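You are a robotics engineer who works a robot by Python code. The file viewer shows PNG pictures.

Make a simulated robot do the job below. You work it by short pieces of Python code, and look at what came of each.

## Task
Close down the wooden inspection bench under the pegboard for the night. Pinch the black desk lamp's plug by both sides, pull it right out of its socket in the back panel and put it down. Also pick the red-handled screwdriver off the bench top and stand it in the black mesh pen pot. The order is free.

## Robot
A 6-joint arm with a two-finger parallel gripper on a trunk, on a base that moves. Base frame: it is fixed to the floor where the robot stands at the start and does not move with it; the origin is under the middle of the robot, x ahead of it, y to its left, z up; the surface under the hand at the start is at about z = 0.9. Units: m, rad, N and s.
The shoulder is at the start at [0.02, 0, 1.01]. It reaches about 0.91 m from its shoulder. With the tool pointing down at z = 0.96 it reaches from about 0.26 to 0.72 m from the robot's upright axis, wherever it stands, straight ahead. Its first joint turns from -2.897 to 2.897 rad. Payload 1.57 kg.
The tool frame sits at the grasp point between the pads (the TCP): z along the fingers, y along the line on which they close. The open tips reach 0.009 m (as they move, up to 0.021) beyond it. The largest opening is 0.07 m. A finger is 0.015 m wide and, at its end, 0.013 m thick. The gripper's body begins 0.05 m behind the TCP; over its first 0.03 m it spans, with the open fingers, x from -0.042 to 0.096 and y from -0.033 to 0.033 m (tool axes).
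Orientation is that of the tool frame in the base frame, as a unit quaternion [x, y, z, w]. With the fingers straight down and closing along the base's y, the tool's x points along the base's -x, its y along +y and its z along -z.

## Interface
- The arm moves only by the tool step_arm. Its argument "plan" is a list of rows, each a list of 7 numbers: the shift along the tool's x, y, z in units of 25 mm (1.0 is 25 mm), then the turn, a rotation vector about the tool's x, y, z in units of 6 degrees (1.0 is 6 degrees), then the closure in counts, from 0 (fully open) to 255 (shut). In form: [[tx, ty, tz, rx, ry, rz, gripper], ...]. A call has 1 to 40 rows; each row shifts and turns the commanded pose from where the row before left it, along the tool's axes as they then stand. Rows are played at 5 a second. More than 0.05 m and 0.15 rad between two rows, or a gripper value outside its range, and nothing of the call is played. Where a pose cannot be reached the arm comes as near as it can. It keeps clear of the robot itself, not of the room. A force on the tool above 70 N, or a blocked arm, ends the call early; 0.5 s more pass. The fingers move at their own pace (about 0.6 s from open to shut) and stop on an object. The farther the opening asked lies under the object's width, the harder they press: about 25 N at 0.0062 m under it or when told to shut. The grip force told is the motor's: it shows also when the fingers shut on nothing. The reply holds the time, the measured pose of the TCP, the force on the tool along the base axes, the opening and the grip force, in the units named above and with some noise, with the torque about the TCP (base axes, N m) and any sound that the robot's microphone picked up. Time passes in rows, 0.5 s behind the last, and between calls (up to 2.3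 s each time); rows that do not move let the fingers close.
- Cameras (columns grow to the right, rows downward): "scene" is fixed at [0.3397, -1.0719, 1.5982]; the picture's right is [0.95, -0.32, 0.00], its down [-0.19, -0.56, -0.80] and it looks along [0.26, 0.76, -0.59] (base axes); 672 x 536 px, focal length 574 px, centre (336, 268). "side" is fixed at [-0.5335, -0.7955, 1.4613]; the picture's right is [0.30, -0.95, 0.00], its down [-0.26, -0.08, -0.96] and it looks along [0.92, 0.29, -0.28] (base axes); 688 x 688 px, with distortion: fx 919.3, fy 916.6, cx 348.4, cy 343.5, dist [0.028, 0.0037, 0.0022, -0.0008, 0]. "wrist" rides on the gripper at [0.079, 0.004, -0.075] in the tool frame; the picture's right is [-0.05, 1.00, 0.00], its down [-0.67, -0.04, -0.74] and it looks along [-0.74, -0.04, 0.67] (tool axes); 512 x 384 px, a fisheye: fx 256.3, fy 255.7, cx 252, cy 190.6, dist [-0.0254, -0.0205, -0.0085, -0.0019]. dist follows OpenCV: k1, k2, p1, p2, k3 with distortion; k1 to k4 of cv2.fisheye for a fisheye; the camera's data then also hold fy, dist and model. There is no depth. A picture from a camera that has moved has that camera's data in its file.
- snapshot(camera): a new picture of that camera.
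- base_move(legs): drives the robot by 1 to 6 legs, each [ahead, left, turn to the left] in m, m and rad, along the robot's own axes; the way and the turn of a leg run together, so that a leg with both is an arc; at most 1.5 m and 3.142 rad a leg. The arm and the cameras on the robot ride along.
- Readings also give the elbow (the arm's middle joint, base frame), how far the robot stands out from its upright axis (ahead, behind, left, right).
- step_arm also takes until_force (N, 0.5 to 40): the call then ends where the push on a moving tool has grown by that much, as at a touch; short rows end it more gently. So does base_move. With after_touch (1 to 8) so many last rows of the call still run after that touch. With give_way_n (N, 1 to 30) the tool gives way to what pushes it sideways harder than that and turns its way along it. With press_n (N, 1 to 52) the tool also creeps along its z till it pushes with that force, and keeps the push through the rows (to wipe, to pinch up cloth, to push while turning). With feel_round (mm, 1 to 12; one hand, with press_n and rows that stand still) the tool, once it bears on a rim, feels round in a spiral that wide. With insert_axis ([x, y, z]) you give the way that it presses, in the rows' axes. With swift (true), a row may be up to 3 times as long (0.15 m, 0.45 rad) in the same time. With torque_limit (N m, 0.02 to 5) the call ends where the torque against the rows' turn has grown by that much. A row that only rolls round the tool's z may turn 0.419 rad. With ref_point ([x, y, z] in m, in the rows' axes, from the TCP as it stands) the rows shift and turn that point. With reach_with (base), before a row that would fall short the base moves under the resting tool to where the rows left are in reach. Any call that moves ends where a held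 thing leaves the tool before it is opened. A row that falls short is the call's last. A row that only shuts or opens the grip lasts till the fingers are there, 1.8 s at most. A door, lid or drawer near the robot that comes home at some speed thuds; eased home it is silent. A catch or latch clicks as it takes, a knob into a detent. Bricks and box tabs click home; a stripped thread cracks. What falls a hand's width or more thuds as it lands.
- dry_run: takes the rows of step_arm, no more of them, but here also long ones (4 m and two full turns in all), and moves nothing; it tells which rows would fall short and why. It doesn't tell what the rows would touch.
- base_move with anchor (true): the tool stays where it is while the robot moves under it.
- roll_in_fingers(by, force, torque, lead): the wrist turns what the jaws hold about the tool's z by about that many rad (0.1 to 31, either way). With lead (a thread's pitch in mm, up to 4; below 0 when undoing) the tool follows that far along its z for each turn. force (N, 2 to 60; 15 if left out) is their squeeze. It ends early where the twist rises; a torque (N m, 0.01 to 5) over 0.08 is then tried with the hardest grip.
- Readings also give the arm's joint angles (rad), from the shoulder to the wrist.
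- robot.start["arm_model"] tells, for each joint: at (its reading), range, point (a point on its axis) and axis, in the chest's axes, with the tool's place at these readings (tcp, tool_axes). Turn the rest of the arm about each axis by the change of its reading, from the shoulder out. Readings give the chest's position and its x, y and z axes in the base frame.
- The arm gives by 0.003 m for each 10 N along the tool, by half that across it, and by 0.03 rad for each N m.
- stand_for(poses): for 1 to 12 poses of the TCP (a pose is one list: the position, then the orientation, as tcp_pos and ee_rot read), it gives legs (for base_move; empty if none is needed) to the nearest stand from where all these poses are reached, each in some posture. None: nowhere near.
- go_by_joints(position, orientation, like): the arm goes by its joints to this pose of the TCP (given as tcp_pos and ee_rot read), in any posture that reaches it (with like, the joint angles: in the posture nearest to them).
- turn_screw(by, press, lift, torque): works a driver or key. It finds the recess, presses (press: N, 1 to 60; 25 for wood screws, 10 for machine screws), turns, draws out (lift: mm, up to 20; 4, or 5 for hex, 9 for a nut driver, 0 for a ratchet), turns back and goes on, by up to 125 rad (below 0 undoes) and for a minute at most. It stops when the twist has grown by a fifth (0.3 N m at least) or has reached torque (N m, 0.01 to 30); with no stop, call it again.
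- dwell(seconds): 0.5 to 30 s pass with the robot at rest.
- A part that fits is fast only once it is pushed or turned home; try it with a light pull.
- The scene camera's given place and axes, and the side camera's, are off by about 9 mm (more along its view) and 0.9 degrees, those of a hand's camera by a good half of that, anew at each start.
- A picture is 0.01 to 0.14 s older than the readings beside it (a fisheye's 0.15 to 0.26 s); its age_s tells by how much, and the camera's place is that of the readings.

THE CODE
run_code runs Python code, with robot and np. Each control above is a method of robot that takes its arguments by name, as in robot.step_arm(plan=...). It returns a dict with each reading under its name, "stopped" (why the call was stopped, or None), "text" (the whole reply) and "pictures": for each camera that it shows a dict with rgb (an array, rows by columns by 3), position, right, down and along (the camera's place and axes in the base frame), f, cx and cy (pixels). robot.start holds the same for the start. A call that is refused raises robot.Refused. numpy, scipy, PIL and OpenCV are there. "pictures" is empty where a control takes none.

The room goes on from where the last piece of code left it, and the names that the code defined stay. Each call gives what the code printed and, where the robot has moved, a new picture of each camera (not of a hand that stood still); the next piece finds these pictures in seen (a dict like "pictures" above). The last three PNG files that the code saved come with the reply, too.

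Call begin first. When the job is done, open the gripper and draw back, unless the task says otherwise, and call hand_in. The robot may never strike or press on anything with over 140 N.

Request:
begin()

```text
The code runs in /workdir/runs/start0.
time_s: 0.0
tcp_pos: [0.2749, -0.2934, 1.3107]
ee_rot: [0.0, 1.0, 0.0, 0.001]
force: [0.2, 0.0, 0.1]
torque: [0.01, -0.05, 0.01]
width: 0.0695
gripper_force: 0.1
joint angles: [0.857, 0.042, 0.0, 1.257, 0.0, 1.843, -0.857]
elbow: [0.055, -0.0393, 1.3722]
robot x, y, heading: [0.0021, -0.0001, 0.004]
stands out: [0.367, 0.372, 0.323, 0.348]
chest position: [0.0007, -0.0011, 1.0081]
chest axes: [[1.0, 0.0, -0.0006], [0.0, 1.0, 0.0002], [0.0006, -0.0002, 1.0]]
at 0 s; pictures: scene, wrist, side
```

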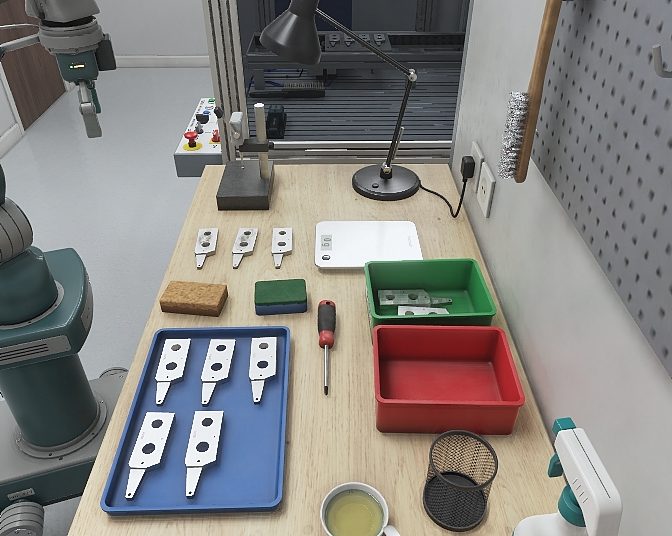

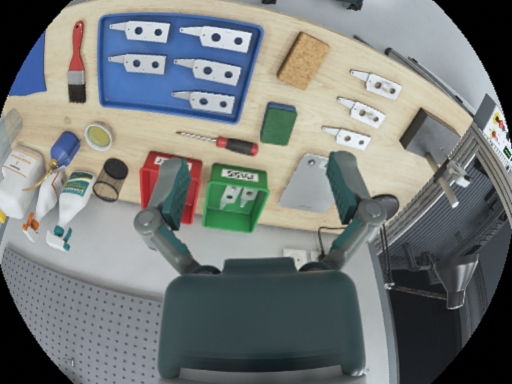

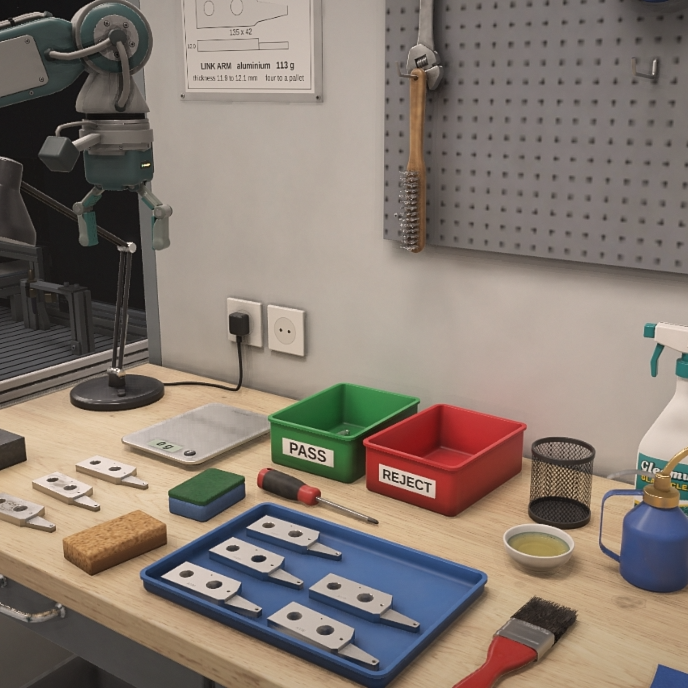

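```python
import numpy as np, cv2
from PIL import Image
s=robot.start
for k,v in s.items():
    if k!='pictures': print(k, v)
for c,p in s['pictures'].items():
    print(c,{k:(v if k!='rgb' else v.shape) for k,v in p.items()})
def up(p,name,box=None,k=2):
    im=Image.fromarray(p['rgb'] if isinstance(p,dict) else p)
    if box: im=im.crop(box)
    im=im.resize((im.width*k,im.height*k),Image.LANCZOS); im.save(name)
up(s['pictures']['scene'],'a.png');up(s['pictures']['side'],'b.png');up(s['pictures']['wrist'],'c.png',k=3)
```

```text
stopped None
text time_s: 0.0
tcp_pos: [0.2749, -0.2934, 1.3107]
ee_rot: [0.0, 1.0, 0.0, 0.001]
force: [0.2, 0.0, 0.1]
torque: [0.01, -0.05, 0.01]
width: 0.0695
gripper_force: 0.1
joint angles: [0.857, 0.042, 0.0, 1.257, 0.0, 1.843, -0.857]
elbow: [0.055, -0.0393, 1.3722]
robot x, y, heading: [0.0021, -0.0001, 0.004]
stands out: [0.367, 0.372, 0.323, 0.348]
chest position: [0.0007, -0.0011, 1.0081]
chest axes: [[1.0, 0.0, -0.0006], [0.0, 1.0, 0.0002], [0.0006, -0.0002, 1.0]]
time_s 0.0
tcp_pos [0.2749, -0.2934, 1.3107]
ee_rot [0.0, 1.0, 0.0, 0.001]
force [0.2, 0.0, 0.1]
torque [0.01, -0.05, 0.01]
width 0.0695
gripper_force 0.1
joint angles [0.857, 0.042, 0.0, 1.257, 0.0, 1.843, -0.857]
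elbow [0.055, -0.0393, 1.3722]
robot x, y, heading [0.0021, -0.0001, 0.004]
stands out [0.367, 0.372, 0.323, 0.348]
chest position [0.0007, -0.0011, 1.0081]
chest axes [[1.0, 0.0, -0.0006], [0.0, 1.0, 0.0002], [0.0006, -0.0002, 1.0]]
arm_model {'at': [0.85731, 0.04259, 0.0, 1.25629, 0.0, 1.84272, -0.85713], 'range': [[-2.86234, 2.86234], [-1.46608, 2.05949], [0.0, 0.0], [0.03491, 2.56563], [-2.86234, 2.86234], [-2.00713, 2.00713], [-3.00197, 3.00197]], 'point': [[0.0195, 0.0002, -0.1664], [0.0194, 0.0002, 0.0011], [0.0224, -0.0033, 0.1097], [0.0541, -0.0401, 0.3614], [0.1196, -0.1158, 0.4288], [0.273, -0.293, 0.4943], [0.273, -0.293, 0.4243]], 'axis': [[0.0006, -0.0002, -1.0], [0.7561, 0.6545, 0.0003], [0.0, 0.0, 0.0], [0.7561, 0.6545, 0.0003], [0.6303, -0.7282, 0.2691], [0.7561, 0.6545, 0.0003], [0.0006, -0.0002, -1.0]], 'slides': [False, False, False, False, False, False, False], 'tcp': [0.2731, -0.293, 0.3032], 'tool_axes': [[-1.0, 0.0001, -0.0006], [0.0001, 1.0, -0.0002], [0.0006, -0.0002, -1.0]]}
scene {'position': array([ 0.3397, -1.0719,  1.5982]), 'right': array([ 0.9476, -0.3195,  0.    ]), 'down': array([-0.1898, -0.5627, -0.8046]), 'along': array([ 0.2571,  0.7624, -0.5939]), 'f': 574.1, 'cx': 336.0, 'cy': 268.0, 'age_s': 0.056, 'rgb': (536, 672, 3)}
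wrist {'position': array([ 0.1959, -0.2908,  1.3854]), 'right': array([5.140e-02, 9.987e-01, 1.000e-04]), 'down': array([ 0.6673, -0.0344,  0.744 ]), 'along': array([ 0.743 , -0.0381, -0.6682]), 'f': 256.3, 'cx': 252.0, 'cy': 190.6, 'fy': 255.7, 'dist': array([-0.0254, -0.0205, -0.0085, -0.0019]), 'model': 'fisheye', 'age_s': 0.244, 'rgb': (384, 512, 3)}
side {'position': array([-0.5335, -0.7955,  1.4613]), 'right': array([ 0.3001, -0.9539,  0.    ]), 'down': array([-0.2639, -0.083 , -0.961 ]), 'along': array([ 0.9167,  0.2884, -0.2766]), 'f': 919.3, 'cx': 348.4, 'cy': 343.5, 'fy': 916.6, 'dist': array([ 0.028 ,  0.0037,  0.0022, -0.0008,  0.    ]), 'model': 'radial', 'age_s': 0.069, 'rgb': (688, 688, 3)}
at 0 s; pictures: a.png, b.png, c.png
```

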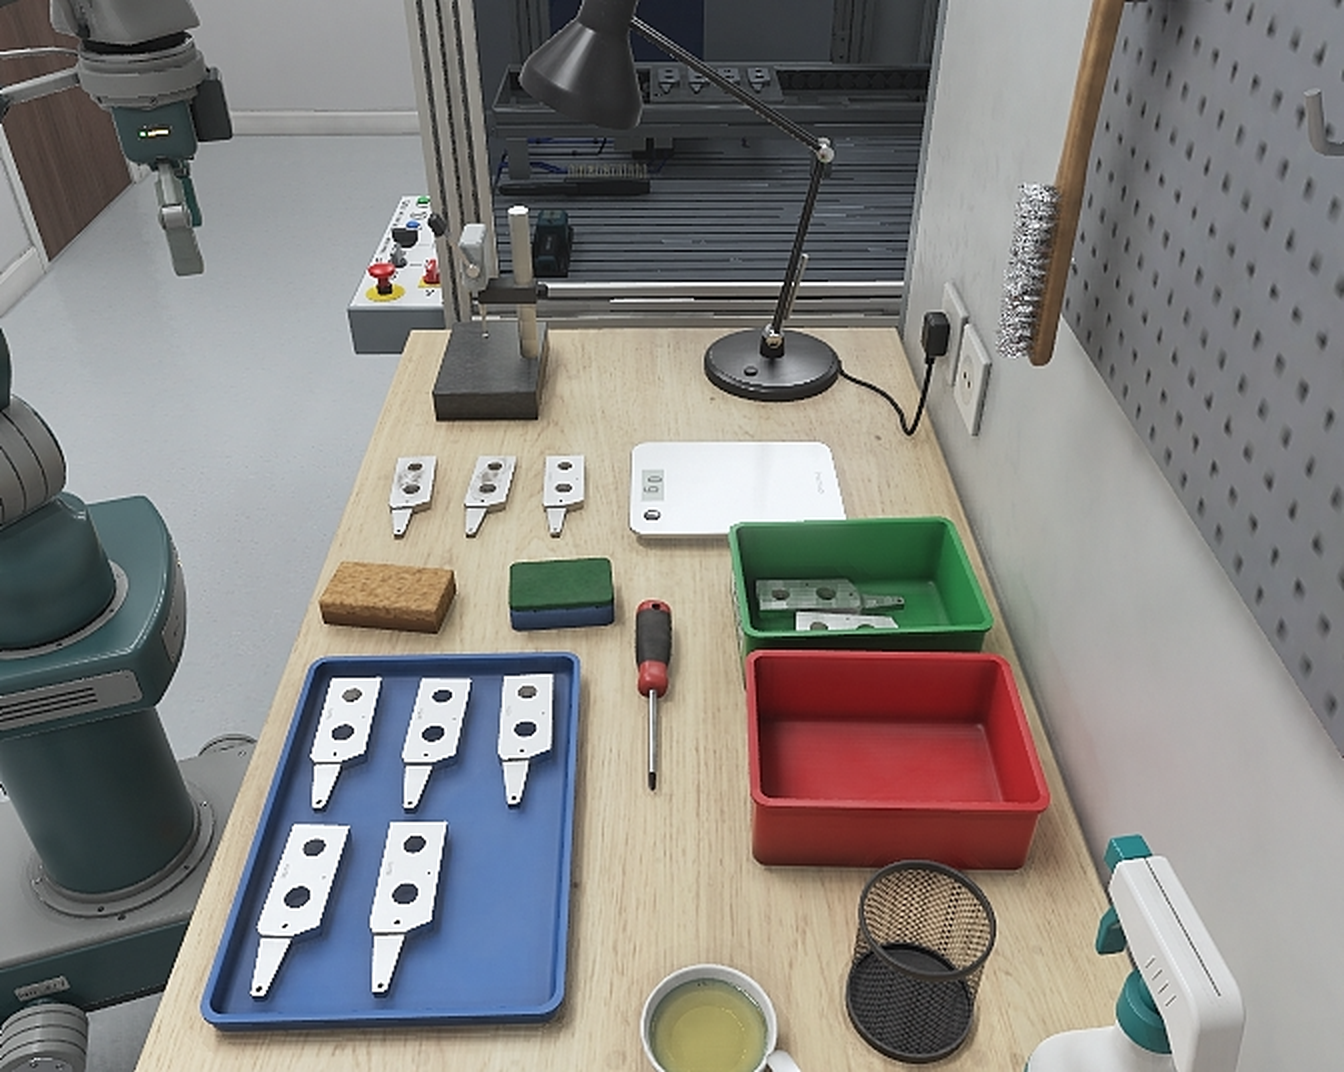

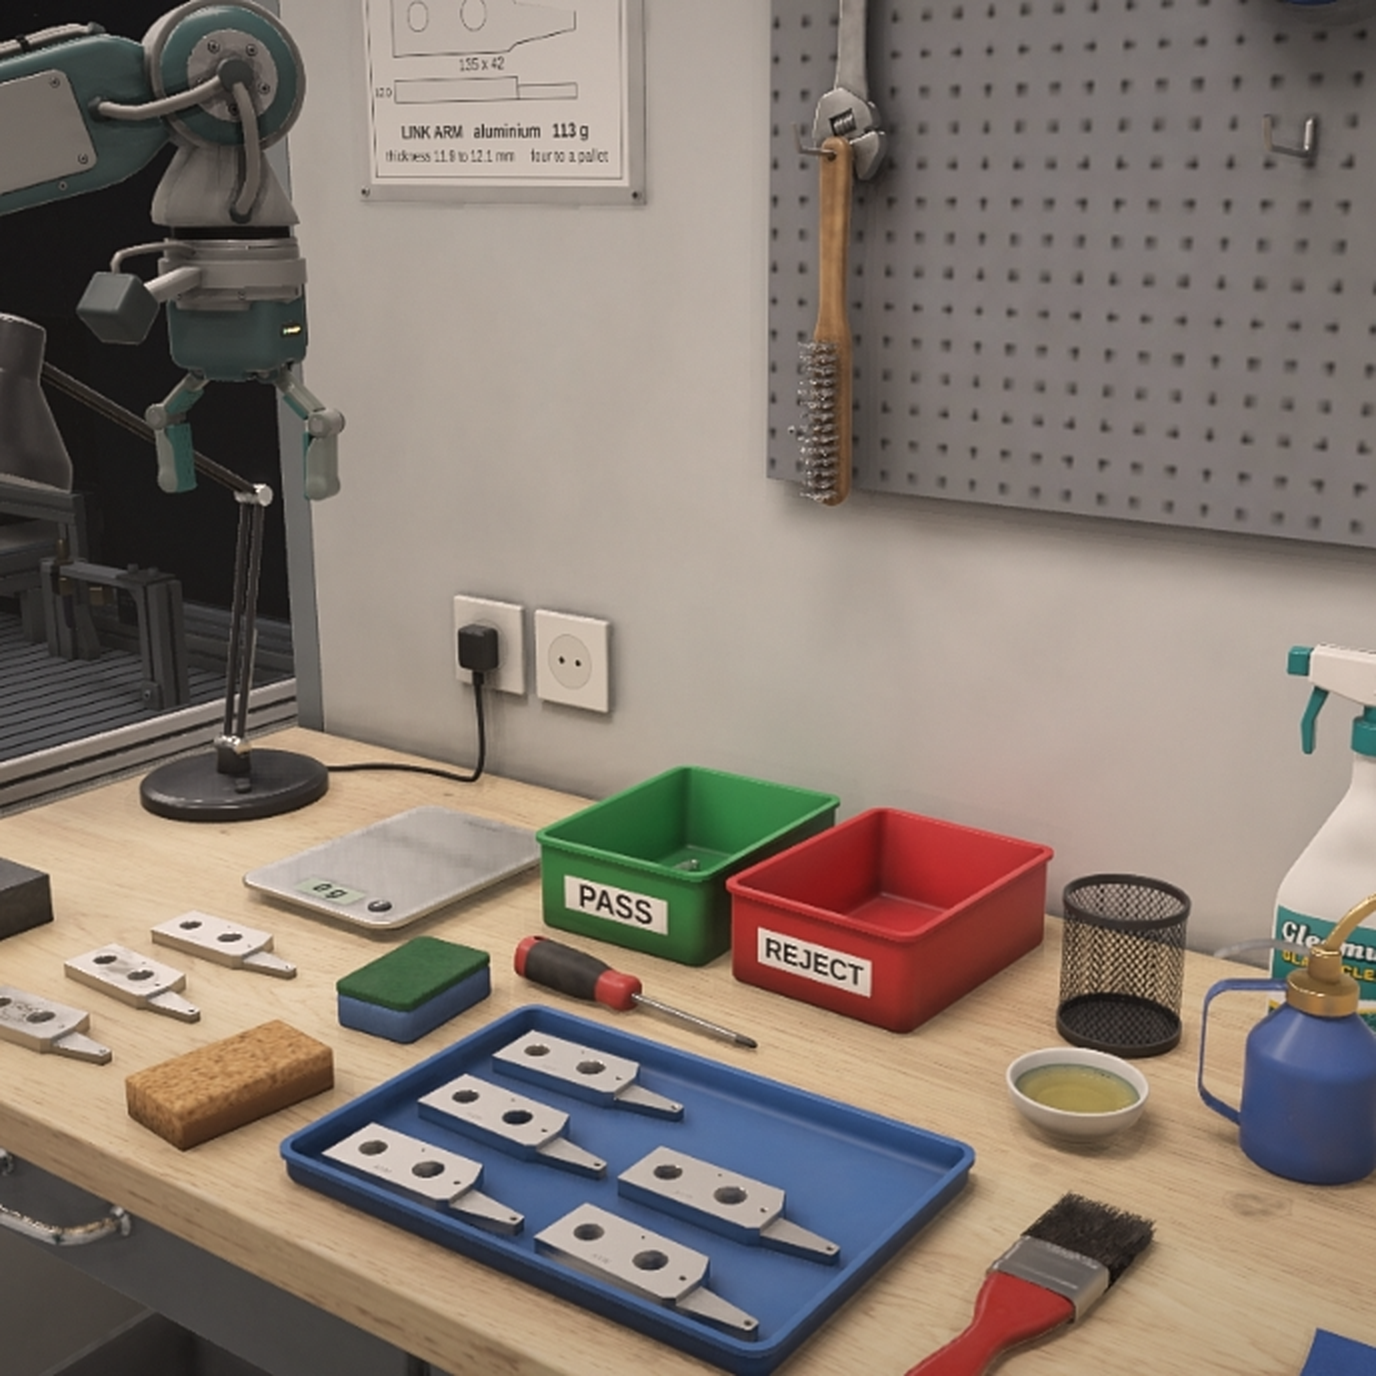

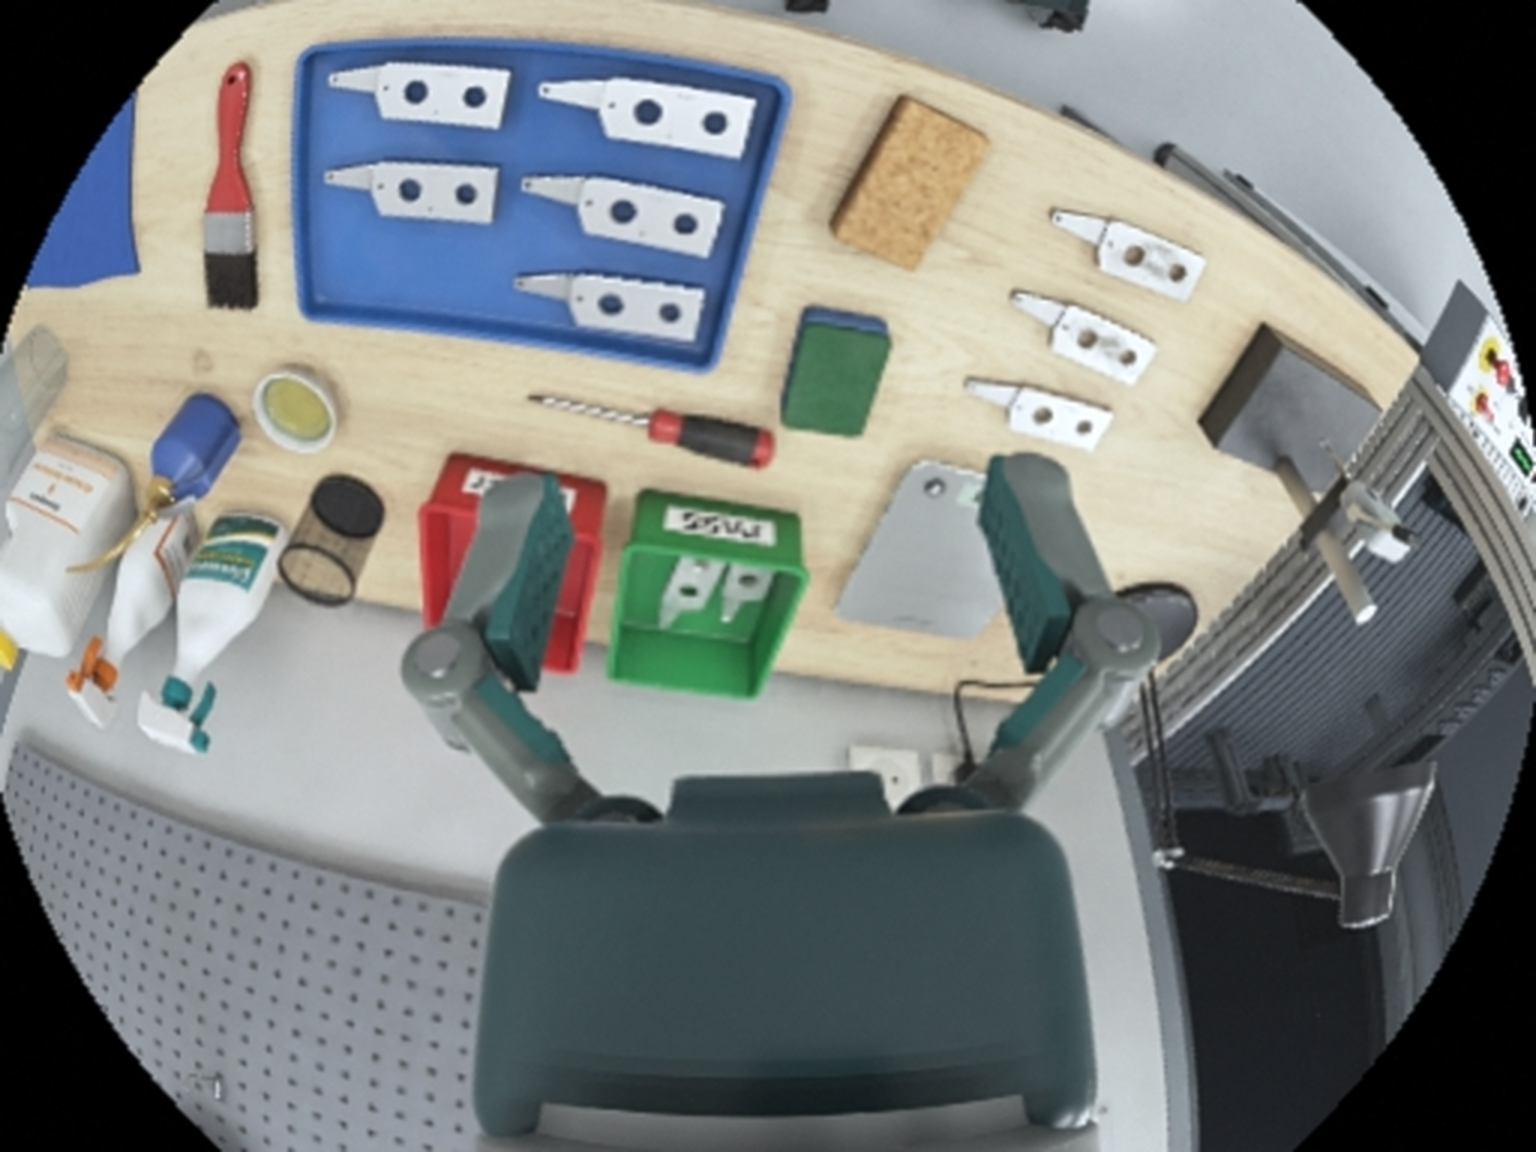

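```python
from scipy.spatial.transform import Rotation as R
np.set_printoptions(precision=4,suppress=True)
def ray(p,u,v):
    K=np.array([[p['f'],0,p['cx']],[0,p.get('fy',p['f']),p['cy']],[0,0,1.]])
    pt=np.array([[[u,v]]],float)
    if p.get('model')=='fisheye':
        x=(u-p['cx'])/p['f'];y=(v-p['cy'])/p['fy'];td=np.hypot(x,y);th=td;k=p['dist']
        for i in range(50):
            th=td/(1+k[0]*th**2+k[1]*th**4+k[2]*th**6+k[3]*th**8)
        d=np.array([np.sin(th)*x/td,np.sin(th)*y/td,np.cos(th)])
    else:
        n=cv2.undistortPoints(pt,K,np.array(p.get('dist',np.zeros(5)),float))[0,0]; d=np.array([n[0],n[1],1])
    w=d[0]*np.array(p['right'])+d[1]*np.array(p['down'])+d[2]*np.array(p['along'])
    return np.array(p['position']),w/np.linalg.norm(w)
def proj(p,X):
    d=np.array(X,float)-p['position'];c=np.array([d@p['right'],d@p['down'],d@p['along']])
    if p.get('model')=='fisheye':
        r=np.hypot(c[0],c[1]);th=np.arctan2(r,c[2]);k=p['dist'];td=th*(1+k[0]*th**2+k[1]*th**4+k[2]*th**6+k[3]*th**8)
        return np.array([p['cx']+p['f']*td*c[0]/r,p['cy']+p['fy']*td*c[1]/r])
    K=np.array([[p['f'],0,p['cx']],[0,p.get('fy',p['f']),p['cy']],[0,0,1.]])
    return cv2.projectPoints(c[None],np.zeros(3),np.zeros(3),K,np.array(p.get('dist',np.zeros(5)),float))[0][0,0]
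def tri(*obs):
    A=np.zeros((3,3));b=np.zeros(3);rs=[ray(*o) for o in obs]
    for o,d in rs:
        M=np.eye(3)-np.outer(d,d);A+=M;b+=M@o
    X=np.linalg.solve(A,b)
    return X,np.array([np.linalg.norm(np.cross(X-o,d)) for o,d in rs])
def onz(p,u,v,z):
    o,d=ray(p,u,v);return o+d*(z-o[2])/d[2]
P0=s['pictures'];sc,si,wr=P0['scene'],P0['side'],P0['wrist']
pts={'tip':((652,789),(757,1044),(530,398)),
'butt':((653,603),(520,955),(773,450)),
'neck':((653,693),(636,993),(650,424)),
'pot top':((927,919),(1126,895),(317,574)),
'pot bot':((910,1003),(1118,1027),(348,507)),
'bowl':((710,1018),(1078,1083),(294,408)),
'scale btn':((652,515),(379,905),(934,486)),
'link1':((519,692),(536,1051),(671,313)),
'link2':((296,896),(651,1260),(416,92)),
'link3':((565,466),(190,925),(1084,427)),
'plug':((932,335),(475,648),None),
'sock2':((969,379),(570,662),(897,776)),
'lampjoint':((825,152),(262,494),(1166,855)),
'lampbasej':((773,338),(233,746),None),
}
for k,(a,b,c) in pts.items():
    o=[(sc,a[0]/2,a[1]/2),(si,b[0]/2,b[1]/2)]
    print(k,*tri(*o))
    if c: o.append((wr,c[0]/3,c[1]/3)); print('    ',*tri(*o))
```

```text
tip [ 0.5157 -0.5031  0.9095] [0.0049 0.0049]
     [ 0.523  -0.4934  0.8997] [0.0053 0.0107 0.0074]
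butt [ 0.5798 -0.3085  0.9217] [0.0082 0.0082]
     [ 0.5818 -0.3016  0.9159] [0.008  0.0106 0.0066]
neck [ 0.5466 -0.4098  0.9177] [0.004 0.004]
     [ 0.5529 -0.3992  0.9086] [0.0039 0.0104 0.0077]
pot top [ 0.6195 -0.7249  0.9988] [0.0028 0.0028]
     [ 0.6299 -0.7171  0.9856] [0.0043 0.0114 0.0089]
pot bot [ 0.6218 -0.7241  0.9036] [0.0042 0.0042]
     [ 0.6304 -0.7182  0.8932] [0.0047 0.0094 0.0063]
bowl [ 0.4875 -0.7091  0.9299] [0.0063 0.0063]
     [ 0.4923 -0.7032  0.9198] [0.006  0.0111 0.0075]
scale btn [ 0.6205 -0.1788  0.9259] [0.0062 0.0062]
     [ 0.6224 -0.1704  0.92  ] [0.0059 0.0098 0.0078]
link1 [ 0.4394 -0.3801  0.9234] [0.0051 0.0051]
     [ 0.4465 -0.3694  0.9157] [0.006  0.0103 0.0074]
link2 [ 0.249  -0.5223  0.9194] [0.0035 0.0035]
     [ 0.2545 -0.515   0.9116] [0.0066 0.0074 0.0068]
link3 [ 0.5625 -0.053   0.9184] [0.0068 0.0068]
     [ 0.5625 -0.0468  0.915 ] [0.0064 0.0092 0.0066]
plug [ 0.9575 -0.1102  1.037 ] [0.0075 0.0075]
sock2 [ 0.946  -0.207   1.0353] [0.0084 0.0084]
     [ 0.9627 -0.1857  1.0198] [0.0099 0.0177 0.0156]
lampjoint [0.901  0.0653 1.1817] [0.0091 0.0091]
     [0.9098 0.0845 1.1714] [0.0124 0.0148 0.016 ]
lampbasej [0.8625 0.0895 0.9533] [0.008 0.008]
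at 0 s; pictures: none, as the robot has not moved
```

```python
a=onz(sc,412/2,330/2,0.905);b=onz(sc,140/2,1070/2,0.905);print(a,b,np.degrees(np.arctan2(*(a-b)[[0,1]])))
a=onz(sc,897/2,330/2,0.905);b=onz(sc,1105/2,900/2,0.905);print(a,b,np.degrees(np.arctan2(*(a-b)[[0,1]])))
a=onz(wr,330/3,0,0.9);b=onz(wr,1400/3,345/3,0.9);print(a,b,np.degrees(np.arctan2(*(b-a)[[0,1]])))
print('lamp head',tri((sc,605/2,10/2),(si,20/2,330/2),(wr,1367/3,900/3)))
print('brush bottom',tri((sc,1042/2,362/2),(si,838/2,503/2)))
print('spray nozzle',tri((sc,1128/2,850/2),(si,1297/2,660/2),(wr,200/3,742/3)))
st={'r':s,'g':0}
def pose():
    r=st['r'];return np.array(r['tcp_pos']),R.from_quat(r['ee_rot'])
def rows_to(p0,R0,p1,R1,g,step=0.02,rstep=0.08):
    n=int(max(1,np.ceil(np.linalg.norm(p1-p0)/step),np.ceil((R0.inv()*R1).magnitude()/rstep)))
    dr=(R0.inv()*R1).as_rotvec()/n;rows=[];Rc=R0
    for i in range(n):
        d=Rc.inv().apply((p1-p0)/n)
        rows.append([*(d/0.025),*(dr/np.radians(6)),g]);Rc=Rc*R.from_rotvec(dr)
    return [[float(x) for x in r] for r in rows]
def brief(r):
    print('stopped',r['stopped'],'| pos',r['tcp_pos'],'rot',r['ee_rot'],'F',r['force'],'T',r['torque'],'w',r['width'],'gf',r['gripper_force'],'q',r['joint angles'])
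    ex=[l for l in r['text'].split('\n') if not any(l.startswith(k) for k in ['time_s','tcp_pos','ee_rot','force:','torque:','width','gripper_force','joint angles','elbow','robot x','stands out','chest','at '])]
    if ex: print('   ',ex)
def move(p1=None,R1=None,g=None,step=0.02,rstep=0.08,hold=1,**kw):
    p0,R0=pose()
    p1=p0 if p1 is None else np.array(p1,float);R1=R0 if R1 is None else R1
    if g is not None: st['g']=g
    rows=rows_to(p0,R0,p1,R1,st['g'],step,rstep)+[[0,0,0,0,0,0,st['g']]]*hold
    while rows:
        r=robot.step_arm(plan=rows[:40],**kw);st['r']=r;rows=rows[40:]
        if r['stopped']: break
    brief(r);return r
def dry(p1,R1):
    p0,R0=pose()
    r=robot.dry_run(plan=rows_to(p0,R0,np.array(p1,float),R1,st['g'],0.04,0.14));print(r['text']);return r
def Rzy(z,y):
    z=np.array(z,float);z/=np.linalg.norm(z);y=np.array(y,float);y-=z*(y@z);y/=np.linalg.norm(y)
    return R.from_matrix(np.c_[np.cross(y,z),y,z])
ang=np.radians(18.5);N=np.array([np.cos(ang),-np.sin(ang),0]);T=np.array([np.sin(ang),np.cos(ang),0]);Z=np.array([0,0,1.])
Rd=Rzy(-Z,T)
dry([0.5,-0.4,1.15],Rd)
```

```text
[0.4578 0.371  0.905 ] [ 0.1462 -0.6074  0.905 ] 17.66538604694777
[1.075  0.1629 0.905 ] [ 0.7923 -0.6934  0.905 ] 18.27146887867351
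[ 0.1643 -0.5665  0.9   ] [0.444  0.3099 0.9   ] 17.7001544101208
lamp head (array([0.6749, 0.1395, 1.3291]), array([0.0065, 0.0122, 0.0161]))
brush bottom (array([ 0.8109, -0.4814,  1.2163]), array([0.0065, 0.0065]))
spray nozzle (array([ 0.661 , -0.8122,  1.1505]), array([0.0052, 0.0086, 0.0056]))
every row is in reach
at 0 s; pictures: scene, wrist, side
```

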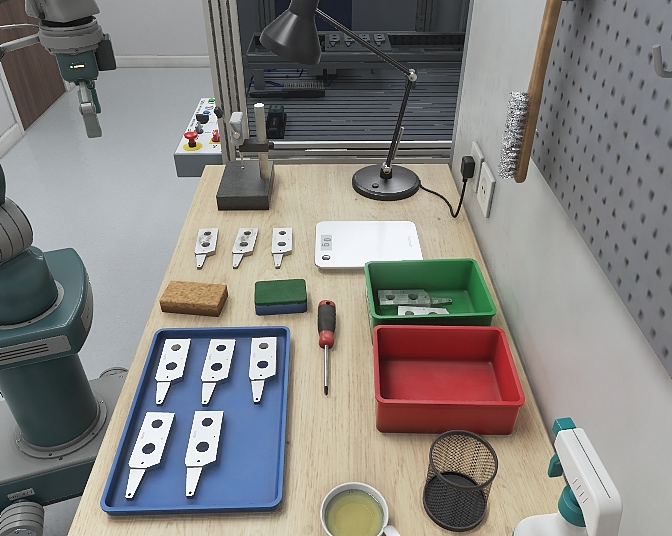

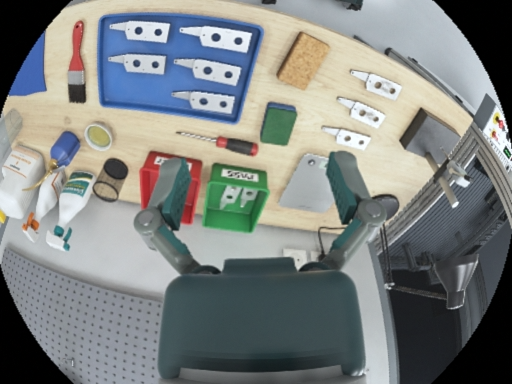

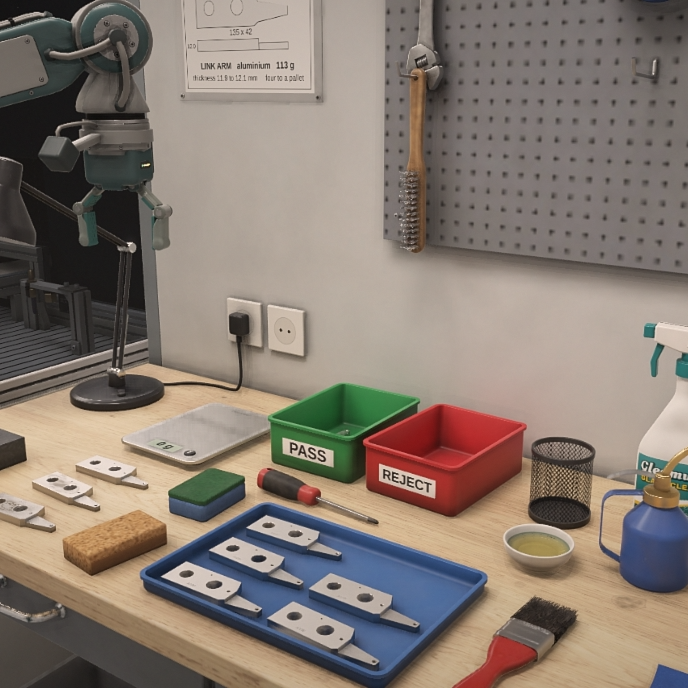

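```python
ang=np.radians(17.9);N=np.array([np.cos(ang),-np.sin(ang),0]);T=np.array([np.sin(ang),np.cos(ang),0])
Rd=Rzy(-Z,T)
views=[]
def shot(name='w.png',k=3):
    robot.dwell(seconds=0.5)
    r=robot.snapshot(camera='wrist');p=r['pictures']['wrist'];views.append((p,pose()));
    if name: up(p,name,k=k)
    return p
r=move([0.5,-0.40,1.08],Rd)
print(r['text'])
w1=shot()
```

```text
stopped None | pos [0.4973, -0.4019, 1.0822] rot [0.155, 0.988, 0.001, 0.0] F [-0.2, -0.4, -0.7] T [-0.01, 0.02, -0.03] w 0.0695 gf 0.1 q [0.7, 0.698, 0.0, 0.942, 0.0, 1.501, -0.389]
    ["joints allow a turn about the tool's z of: [3.316, -2.618]"]
time_s: 4.5
tcp_pos: [0.4973, -0.4019, 1.0822]
ee_rot: [0.155, 0.988, 0.001, 0.0]
force: [-0.2, -0.4, -0.7]
torque: [-0.01, 0.02, -0.03]
width: 0.0695
gripper_force: 0.1
joint angles: [0.7, 0.698, 0.0, 0.942, 0.0, 1.501, -0.389]
elbow: [0.224, -0.1698, 1.2638]
joints allow a turn about the tool's z of: [3.316, -2.618]
robot x, y, heading: [0.0021, -0.0001, 0.004]
stands out: [0.552, 0.372, 0.323, 0.456]
chest position: [0.0007, -0.0008, 1.0083]
chest axes: [[1.0, 0.0, -0.0013], [0.0, 1.0, 0.0009], [0.0013, -0.0009, 1.0]]
at 5 s; pictures: scene, wrist, side, w.png
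```

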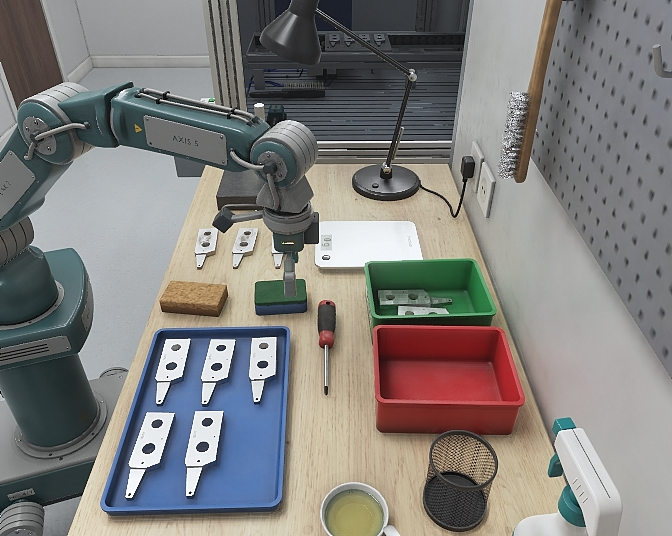

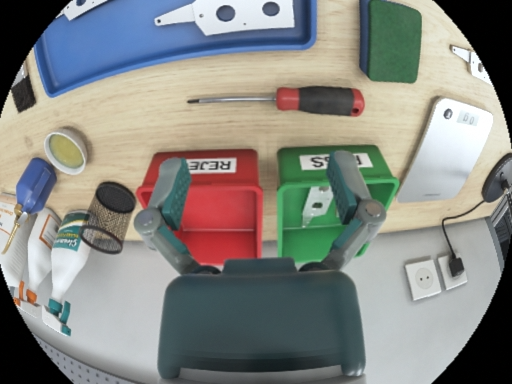

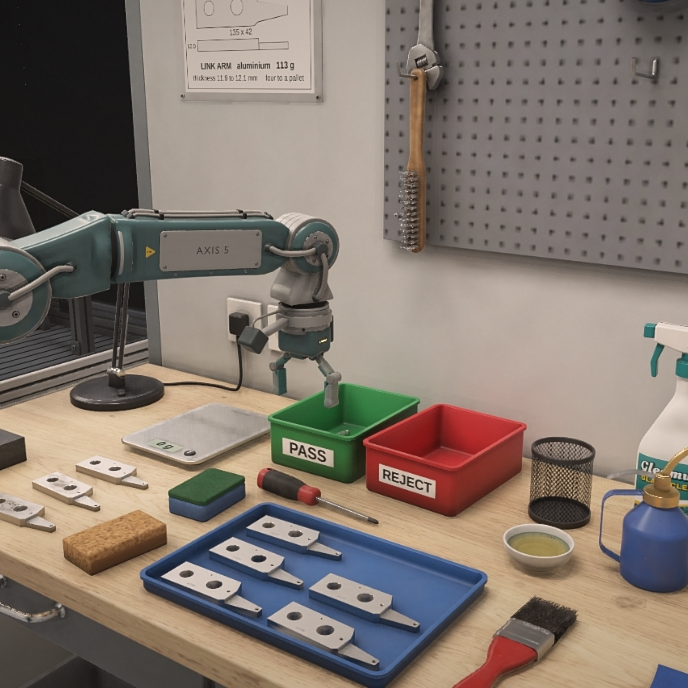

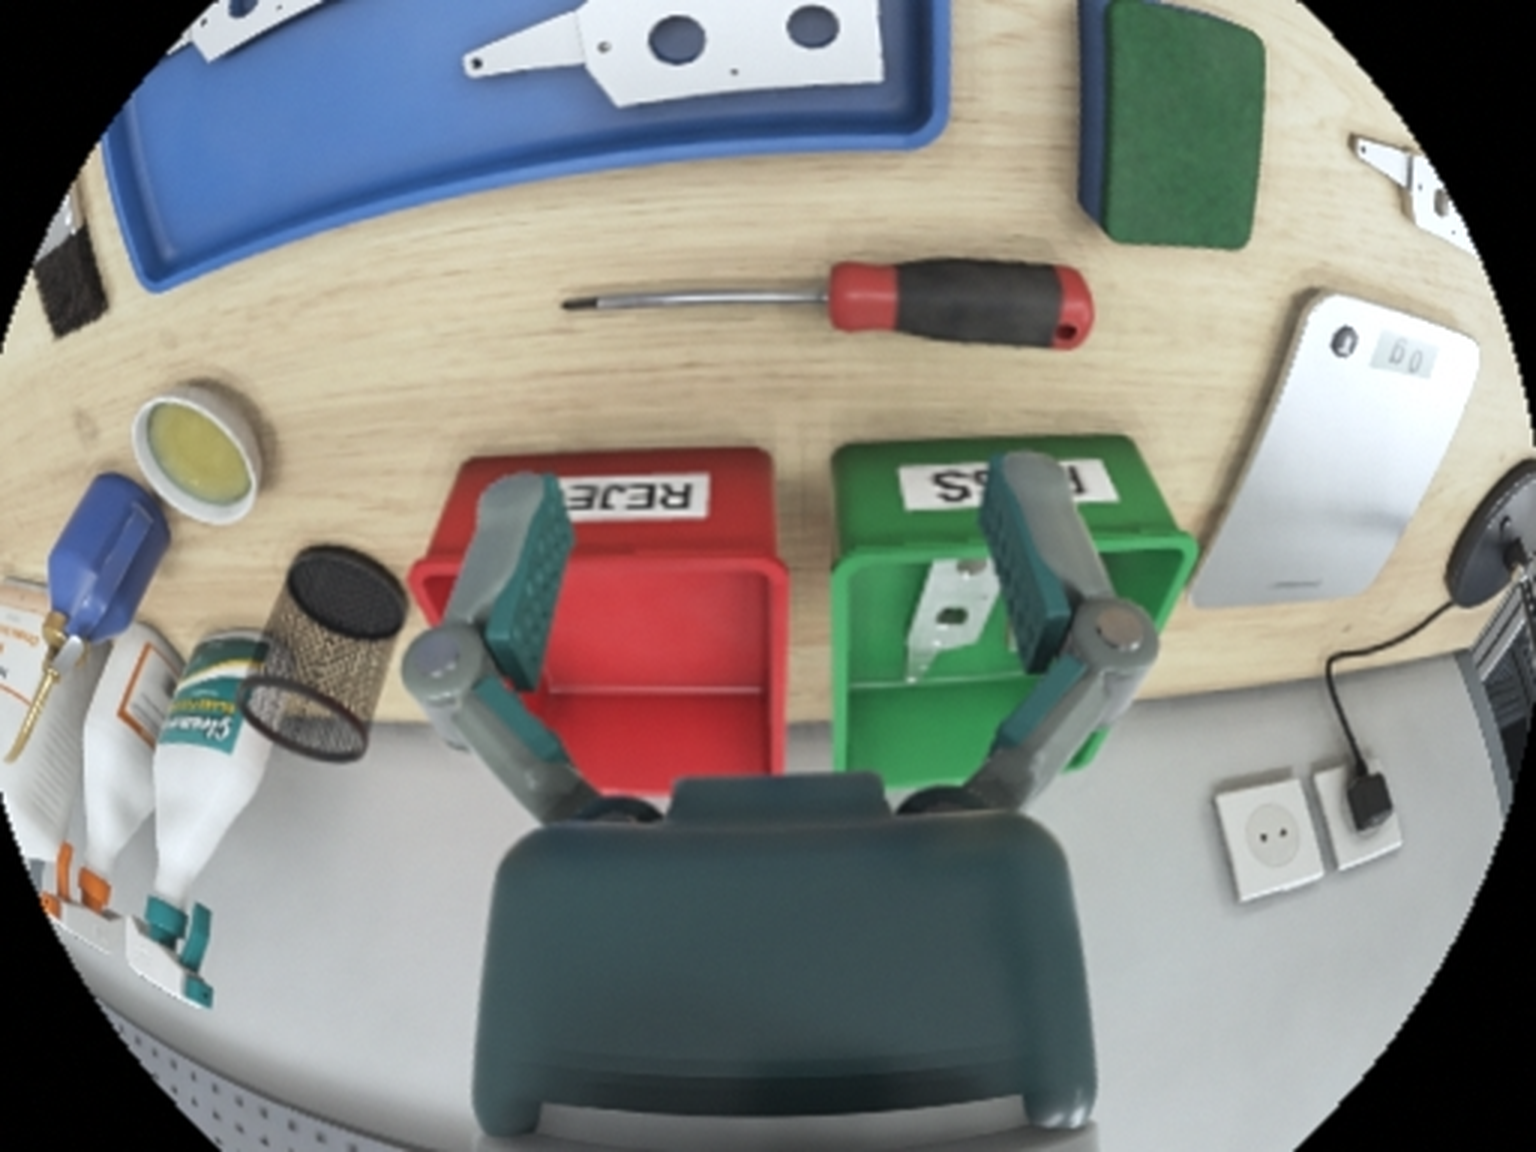

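```python
r=move([0.56,-0.33,1.08],Rzy(-Z,N))
w2=shot('w2.png')
r=move([0.56,-0.38,1.08],Rzy(-Z,-N))
w3=shot('w3.png')
```

```text
stopped None | pos [0.5603, -0.3284, 1.0784] rot [0.809, 0.588, -0.001, -0.001] F [0.1, 0.3, -0.2] T [-0.03, 0.0, 0.0] w 0.0695 gf 0.1 q [0.545, 0.738, 0.0, 0.885, -0.002, 1.522, 1.34]
    ["joints allow a turn about the tool's z of: [1.571, -4.189]"]
stopped None | pos [0.5602, -0.3578, 1.08] rot [0.974, -0.226, 0.002, -0.001] F [-0.7, 0.1, -0.6] T [-0.02, 0.0, 0.0] w 0.0695 gf 0.0 q [0.586, 0.806, 0.0, 0.763, 0.003, 1.567, 3.011]
    ['mean force: [-0.02, 0.27, -0.28]', "joints allow a turn about the tool's z of: [0.0, -5.934]"]
at 16 s; pictures: scene, wrist, side, w2.png, w3.png
```

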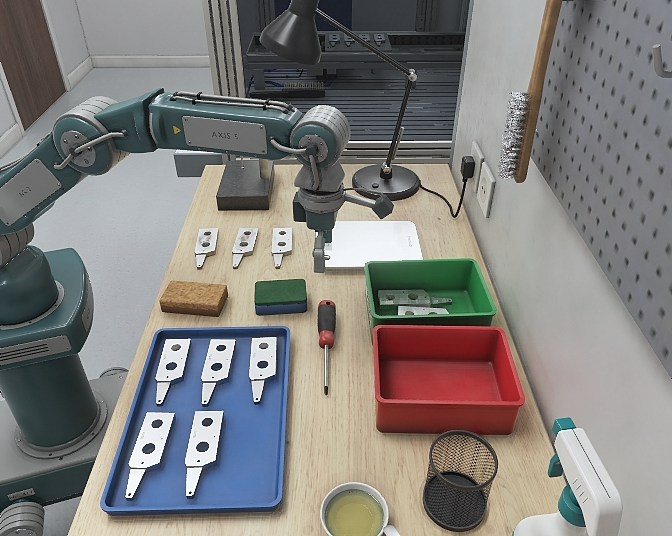

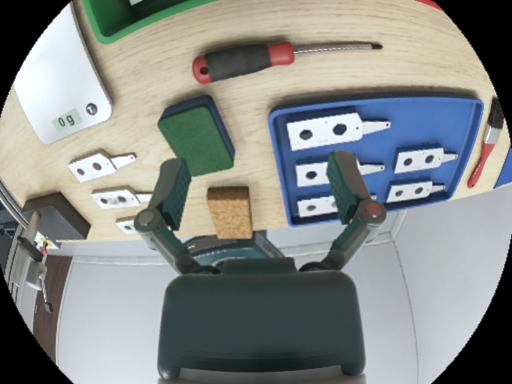

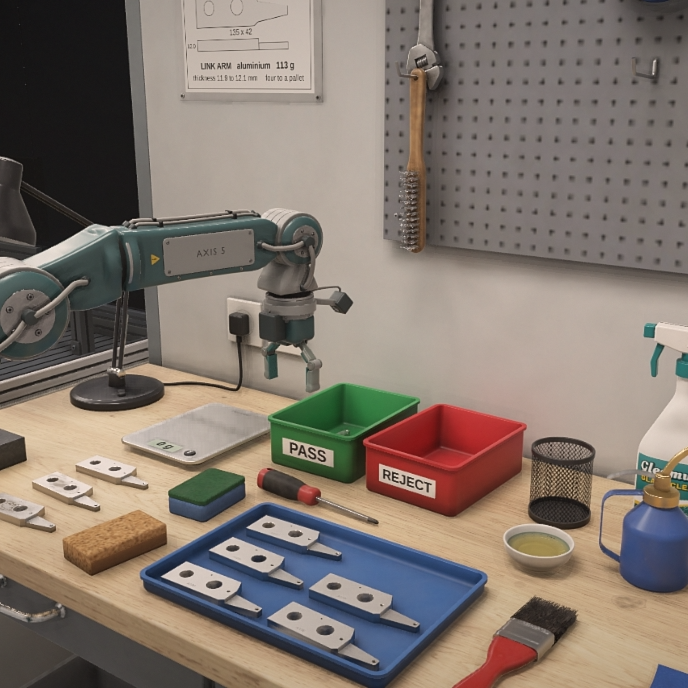

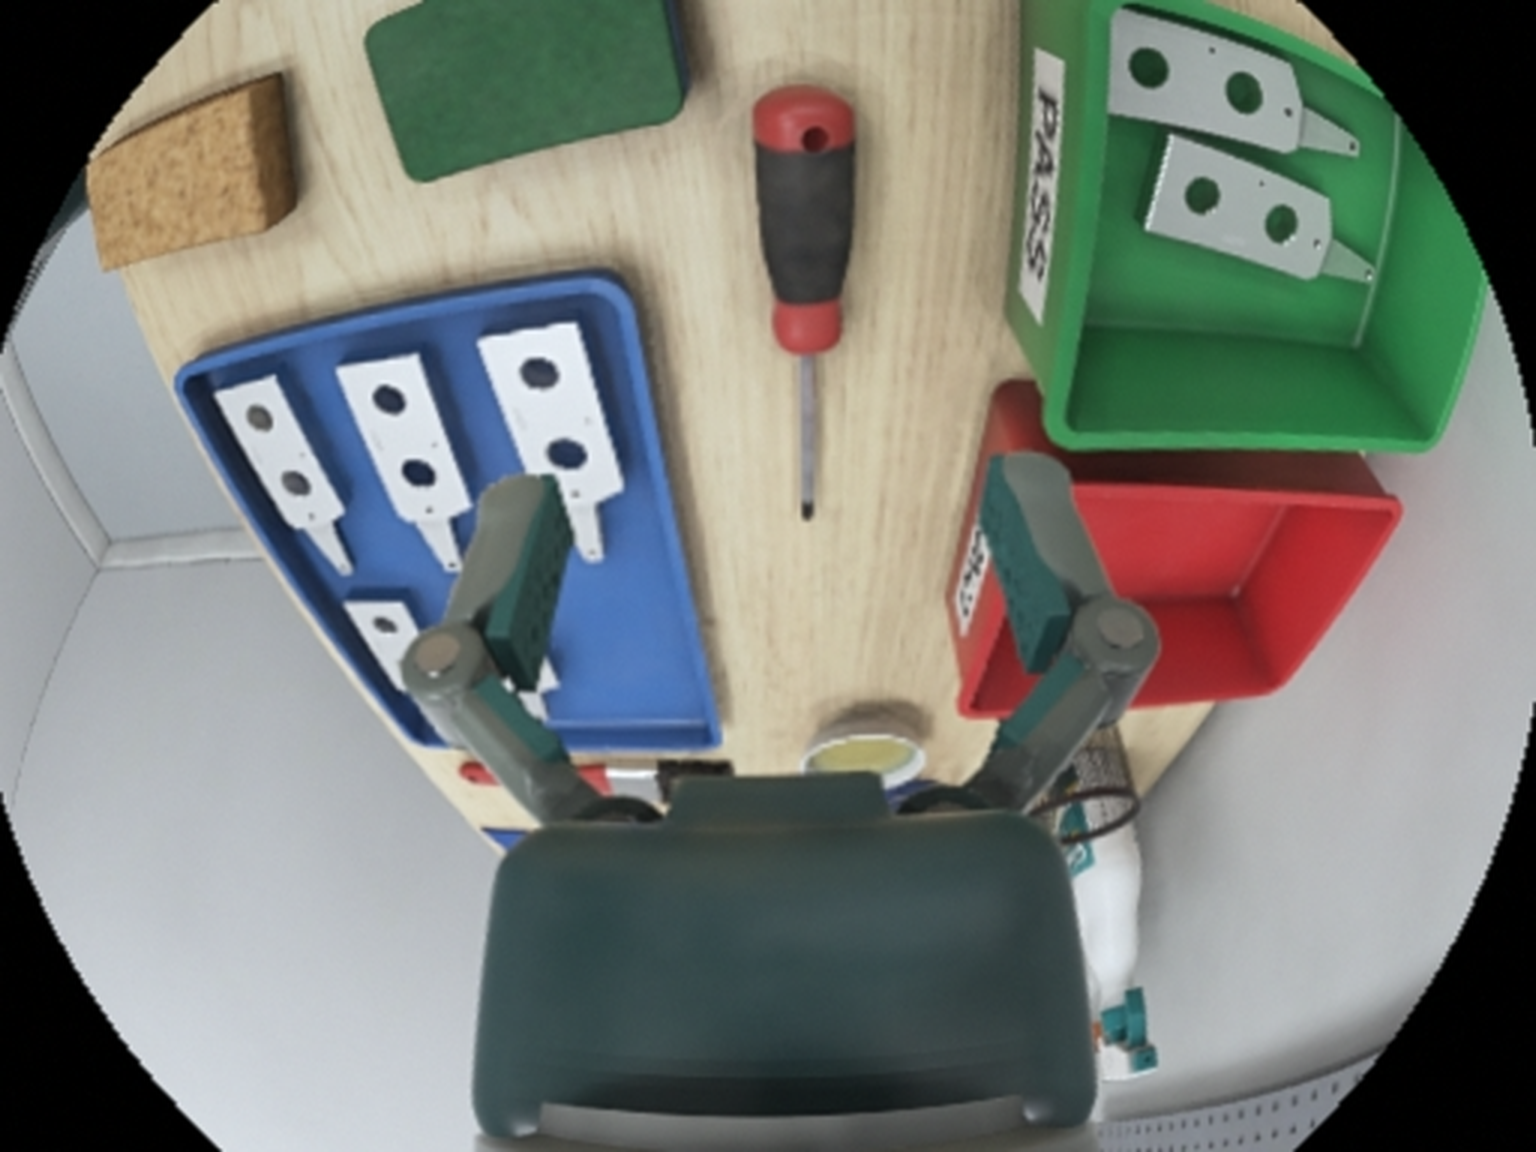

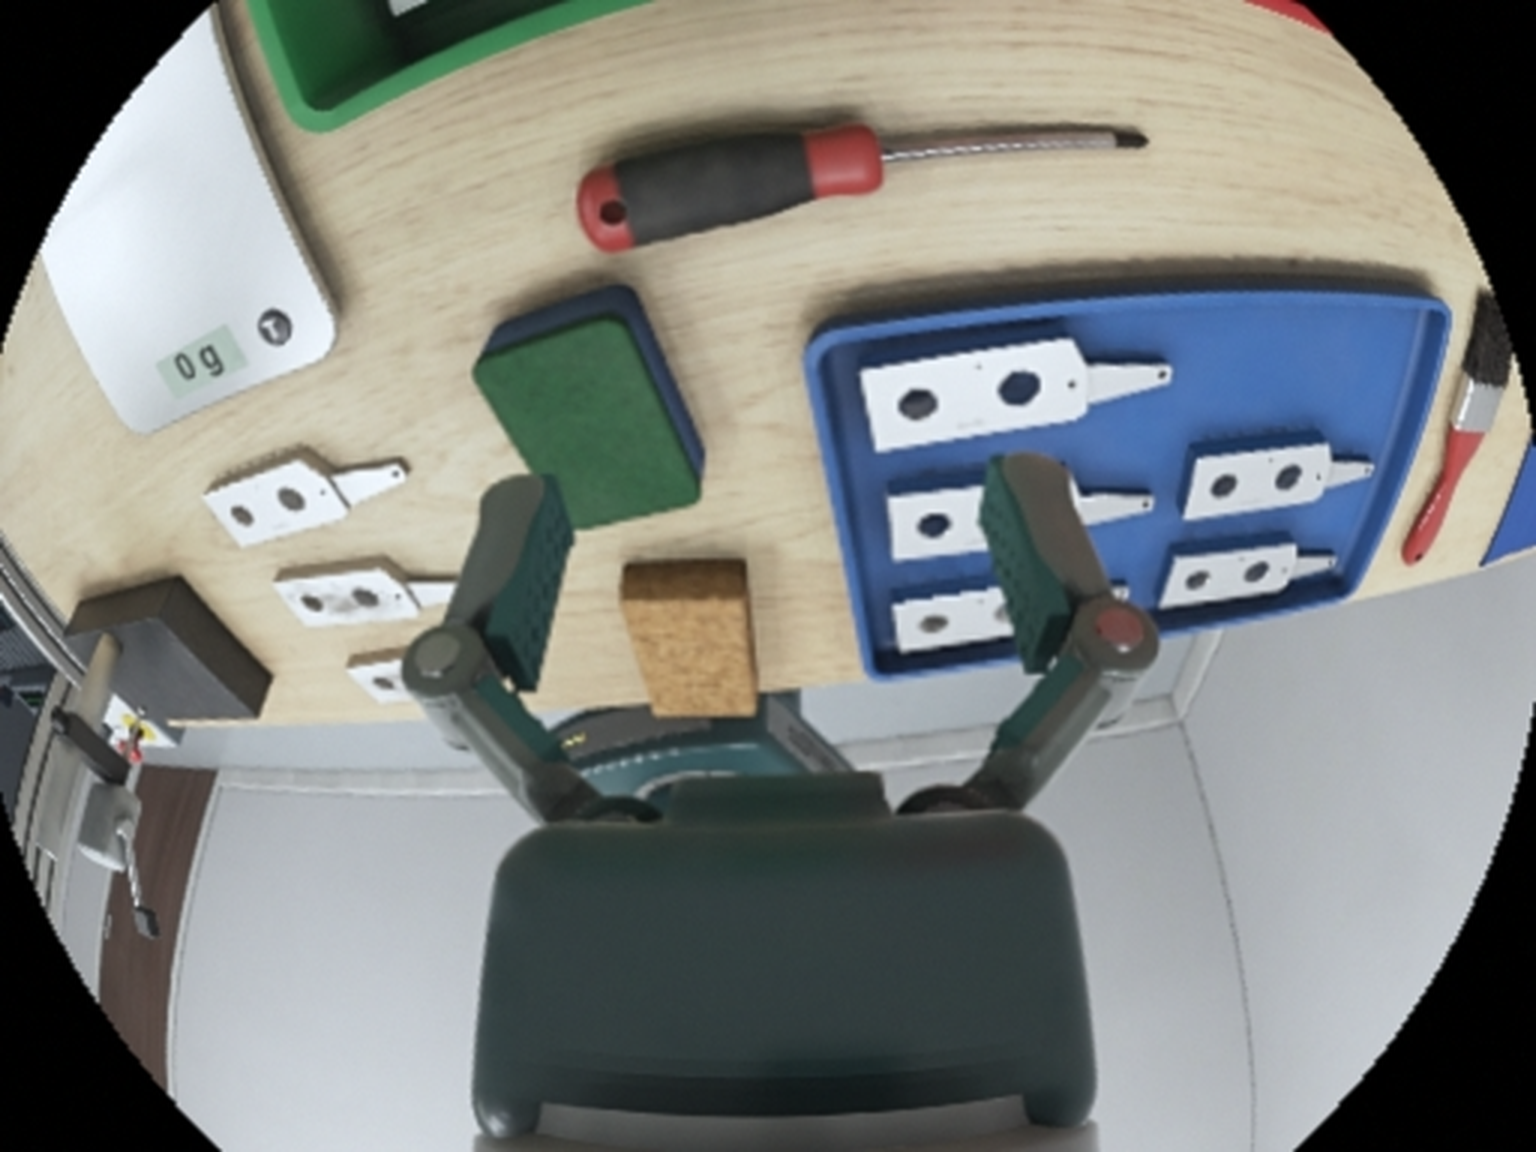

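```python
def move(p1=None,R1=None,g=None,step=0.02,rstep=0.08,hold=1,check=True,**kw):
    p0,R0=pose()
    p1=p0 if p1 is None else np.array(p1,float);R1=R0 if R1 is None else R1
    if g is not None: st['g']=g
    rows=rows_to(p0,R0,p1,R1,st['g'],step,rstep)+[[0,0,0,0,0,0,st['g']]]*hold
    if check:
        d=robot.dry_run(plan=rows_to(p0,R0,p1,R1,st['g'],0.04,0.14))
        if 'every row is in reach' not in d['text']: raise Exception(d['text'])
    while rows:
        r=robot.step_arm(plan=rows[:40],**kw);st['r']=r;rows=rows[40:]
        if r['stopped']: break
    brief(r);p,Rr=pose();print('    err mm',(p-p1)*1000,'deg',np.degrees((Rr*R1.inv()).as_rotvec()));return r
r=move([0.55,-0.36,1.09],Rzy(-Z,N))
r=move([0.55,-0.36,1.09],Rzy(-Z,T))
r=move([0.55,-0.36,1.08],Rzy(-Z,-N))
w4=shot('w4.png')
```

```text
stopped None | pos [0.5481, -0.3592, 1.0891] rot [0.809, 0.587, 0.001, 0.0] F [-0.4, 0.5, 0.5] T [0.0, -0.01, 0.02] w 0.0695 gf 0.0 q [0.597, 0.768, 0.0, 0.799, 0.002, 1.571, 1.288]
    ["joints allow a turn about the tool's z of: [1.571, -4.189]"]
    err mm [-1.9  0.8 -0.9] deg [ 0.0675 -0.0927 -0.1717]
stopped None | pos [0.5507, -0.3608, 1.0904] rot [0.154, 0.988, -0.001, -0.002] F [0.3, 0.1, 0.1] T [0.0, -0.01, -0.01] w 0.0695 gf 0.2 q [0.597, 0.785, 0.0, 0.768, -0.002, 1.59, -0.286]
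    ["joints allow a turn about the tool's z of: [3.142, -2.618]"]
    err mm [ 0.7 -0.8  0.4] deg [-0.0775  0.2442  0.1811]
stopped None | pos [0.5515, -0.3601, 1.0798] rot [-0.588, 0.809, 0.001, 0.003] F [-1.0, -0.9, 0.4] T [0.05, -0.04, -0.06] w 0.0695 gf 0.1 q [0.599, 0.771, 0.0, 0.82, 0.005, 1.546, -1.854]
    ["joints allow a turn about the tool's z of: [4.712, -1.047]"]
    err mm [ 1.5 -0.1 -0.2] deg [ 0.2949 -0.2105 -0.0789]
at 30 s; pictures: scene, wrist, side, w4.png
```

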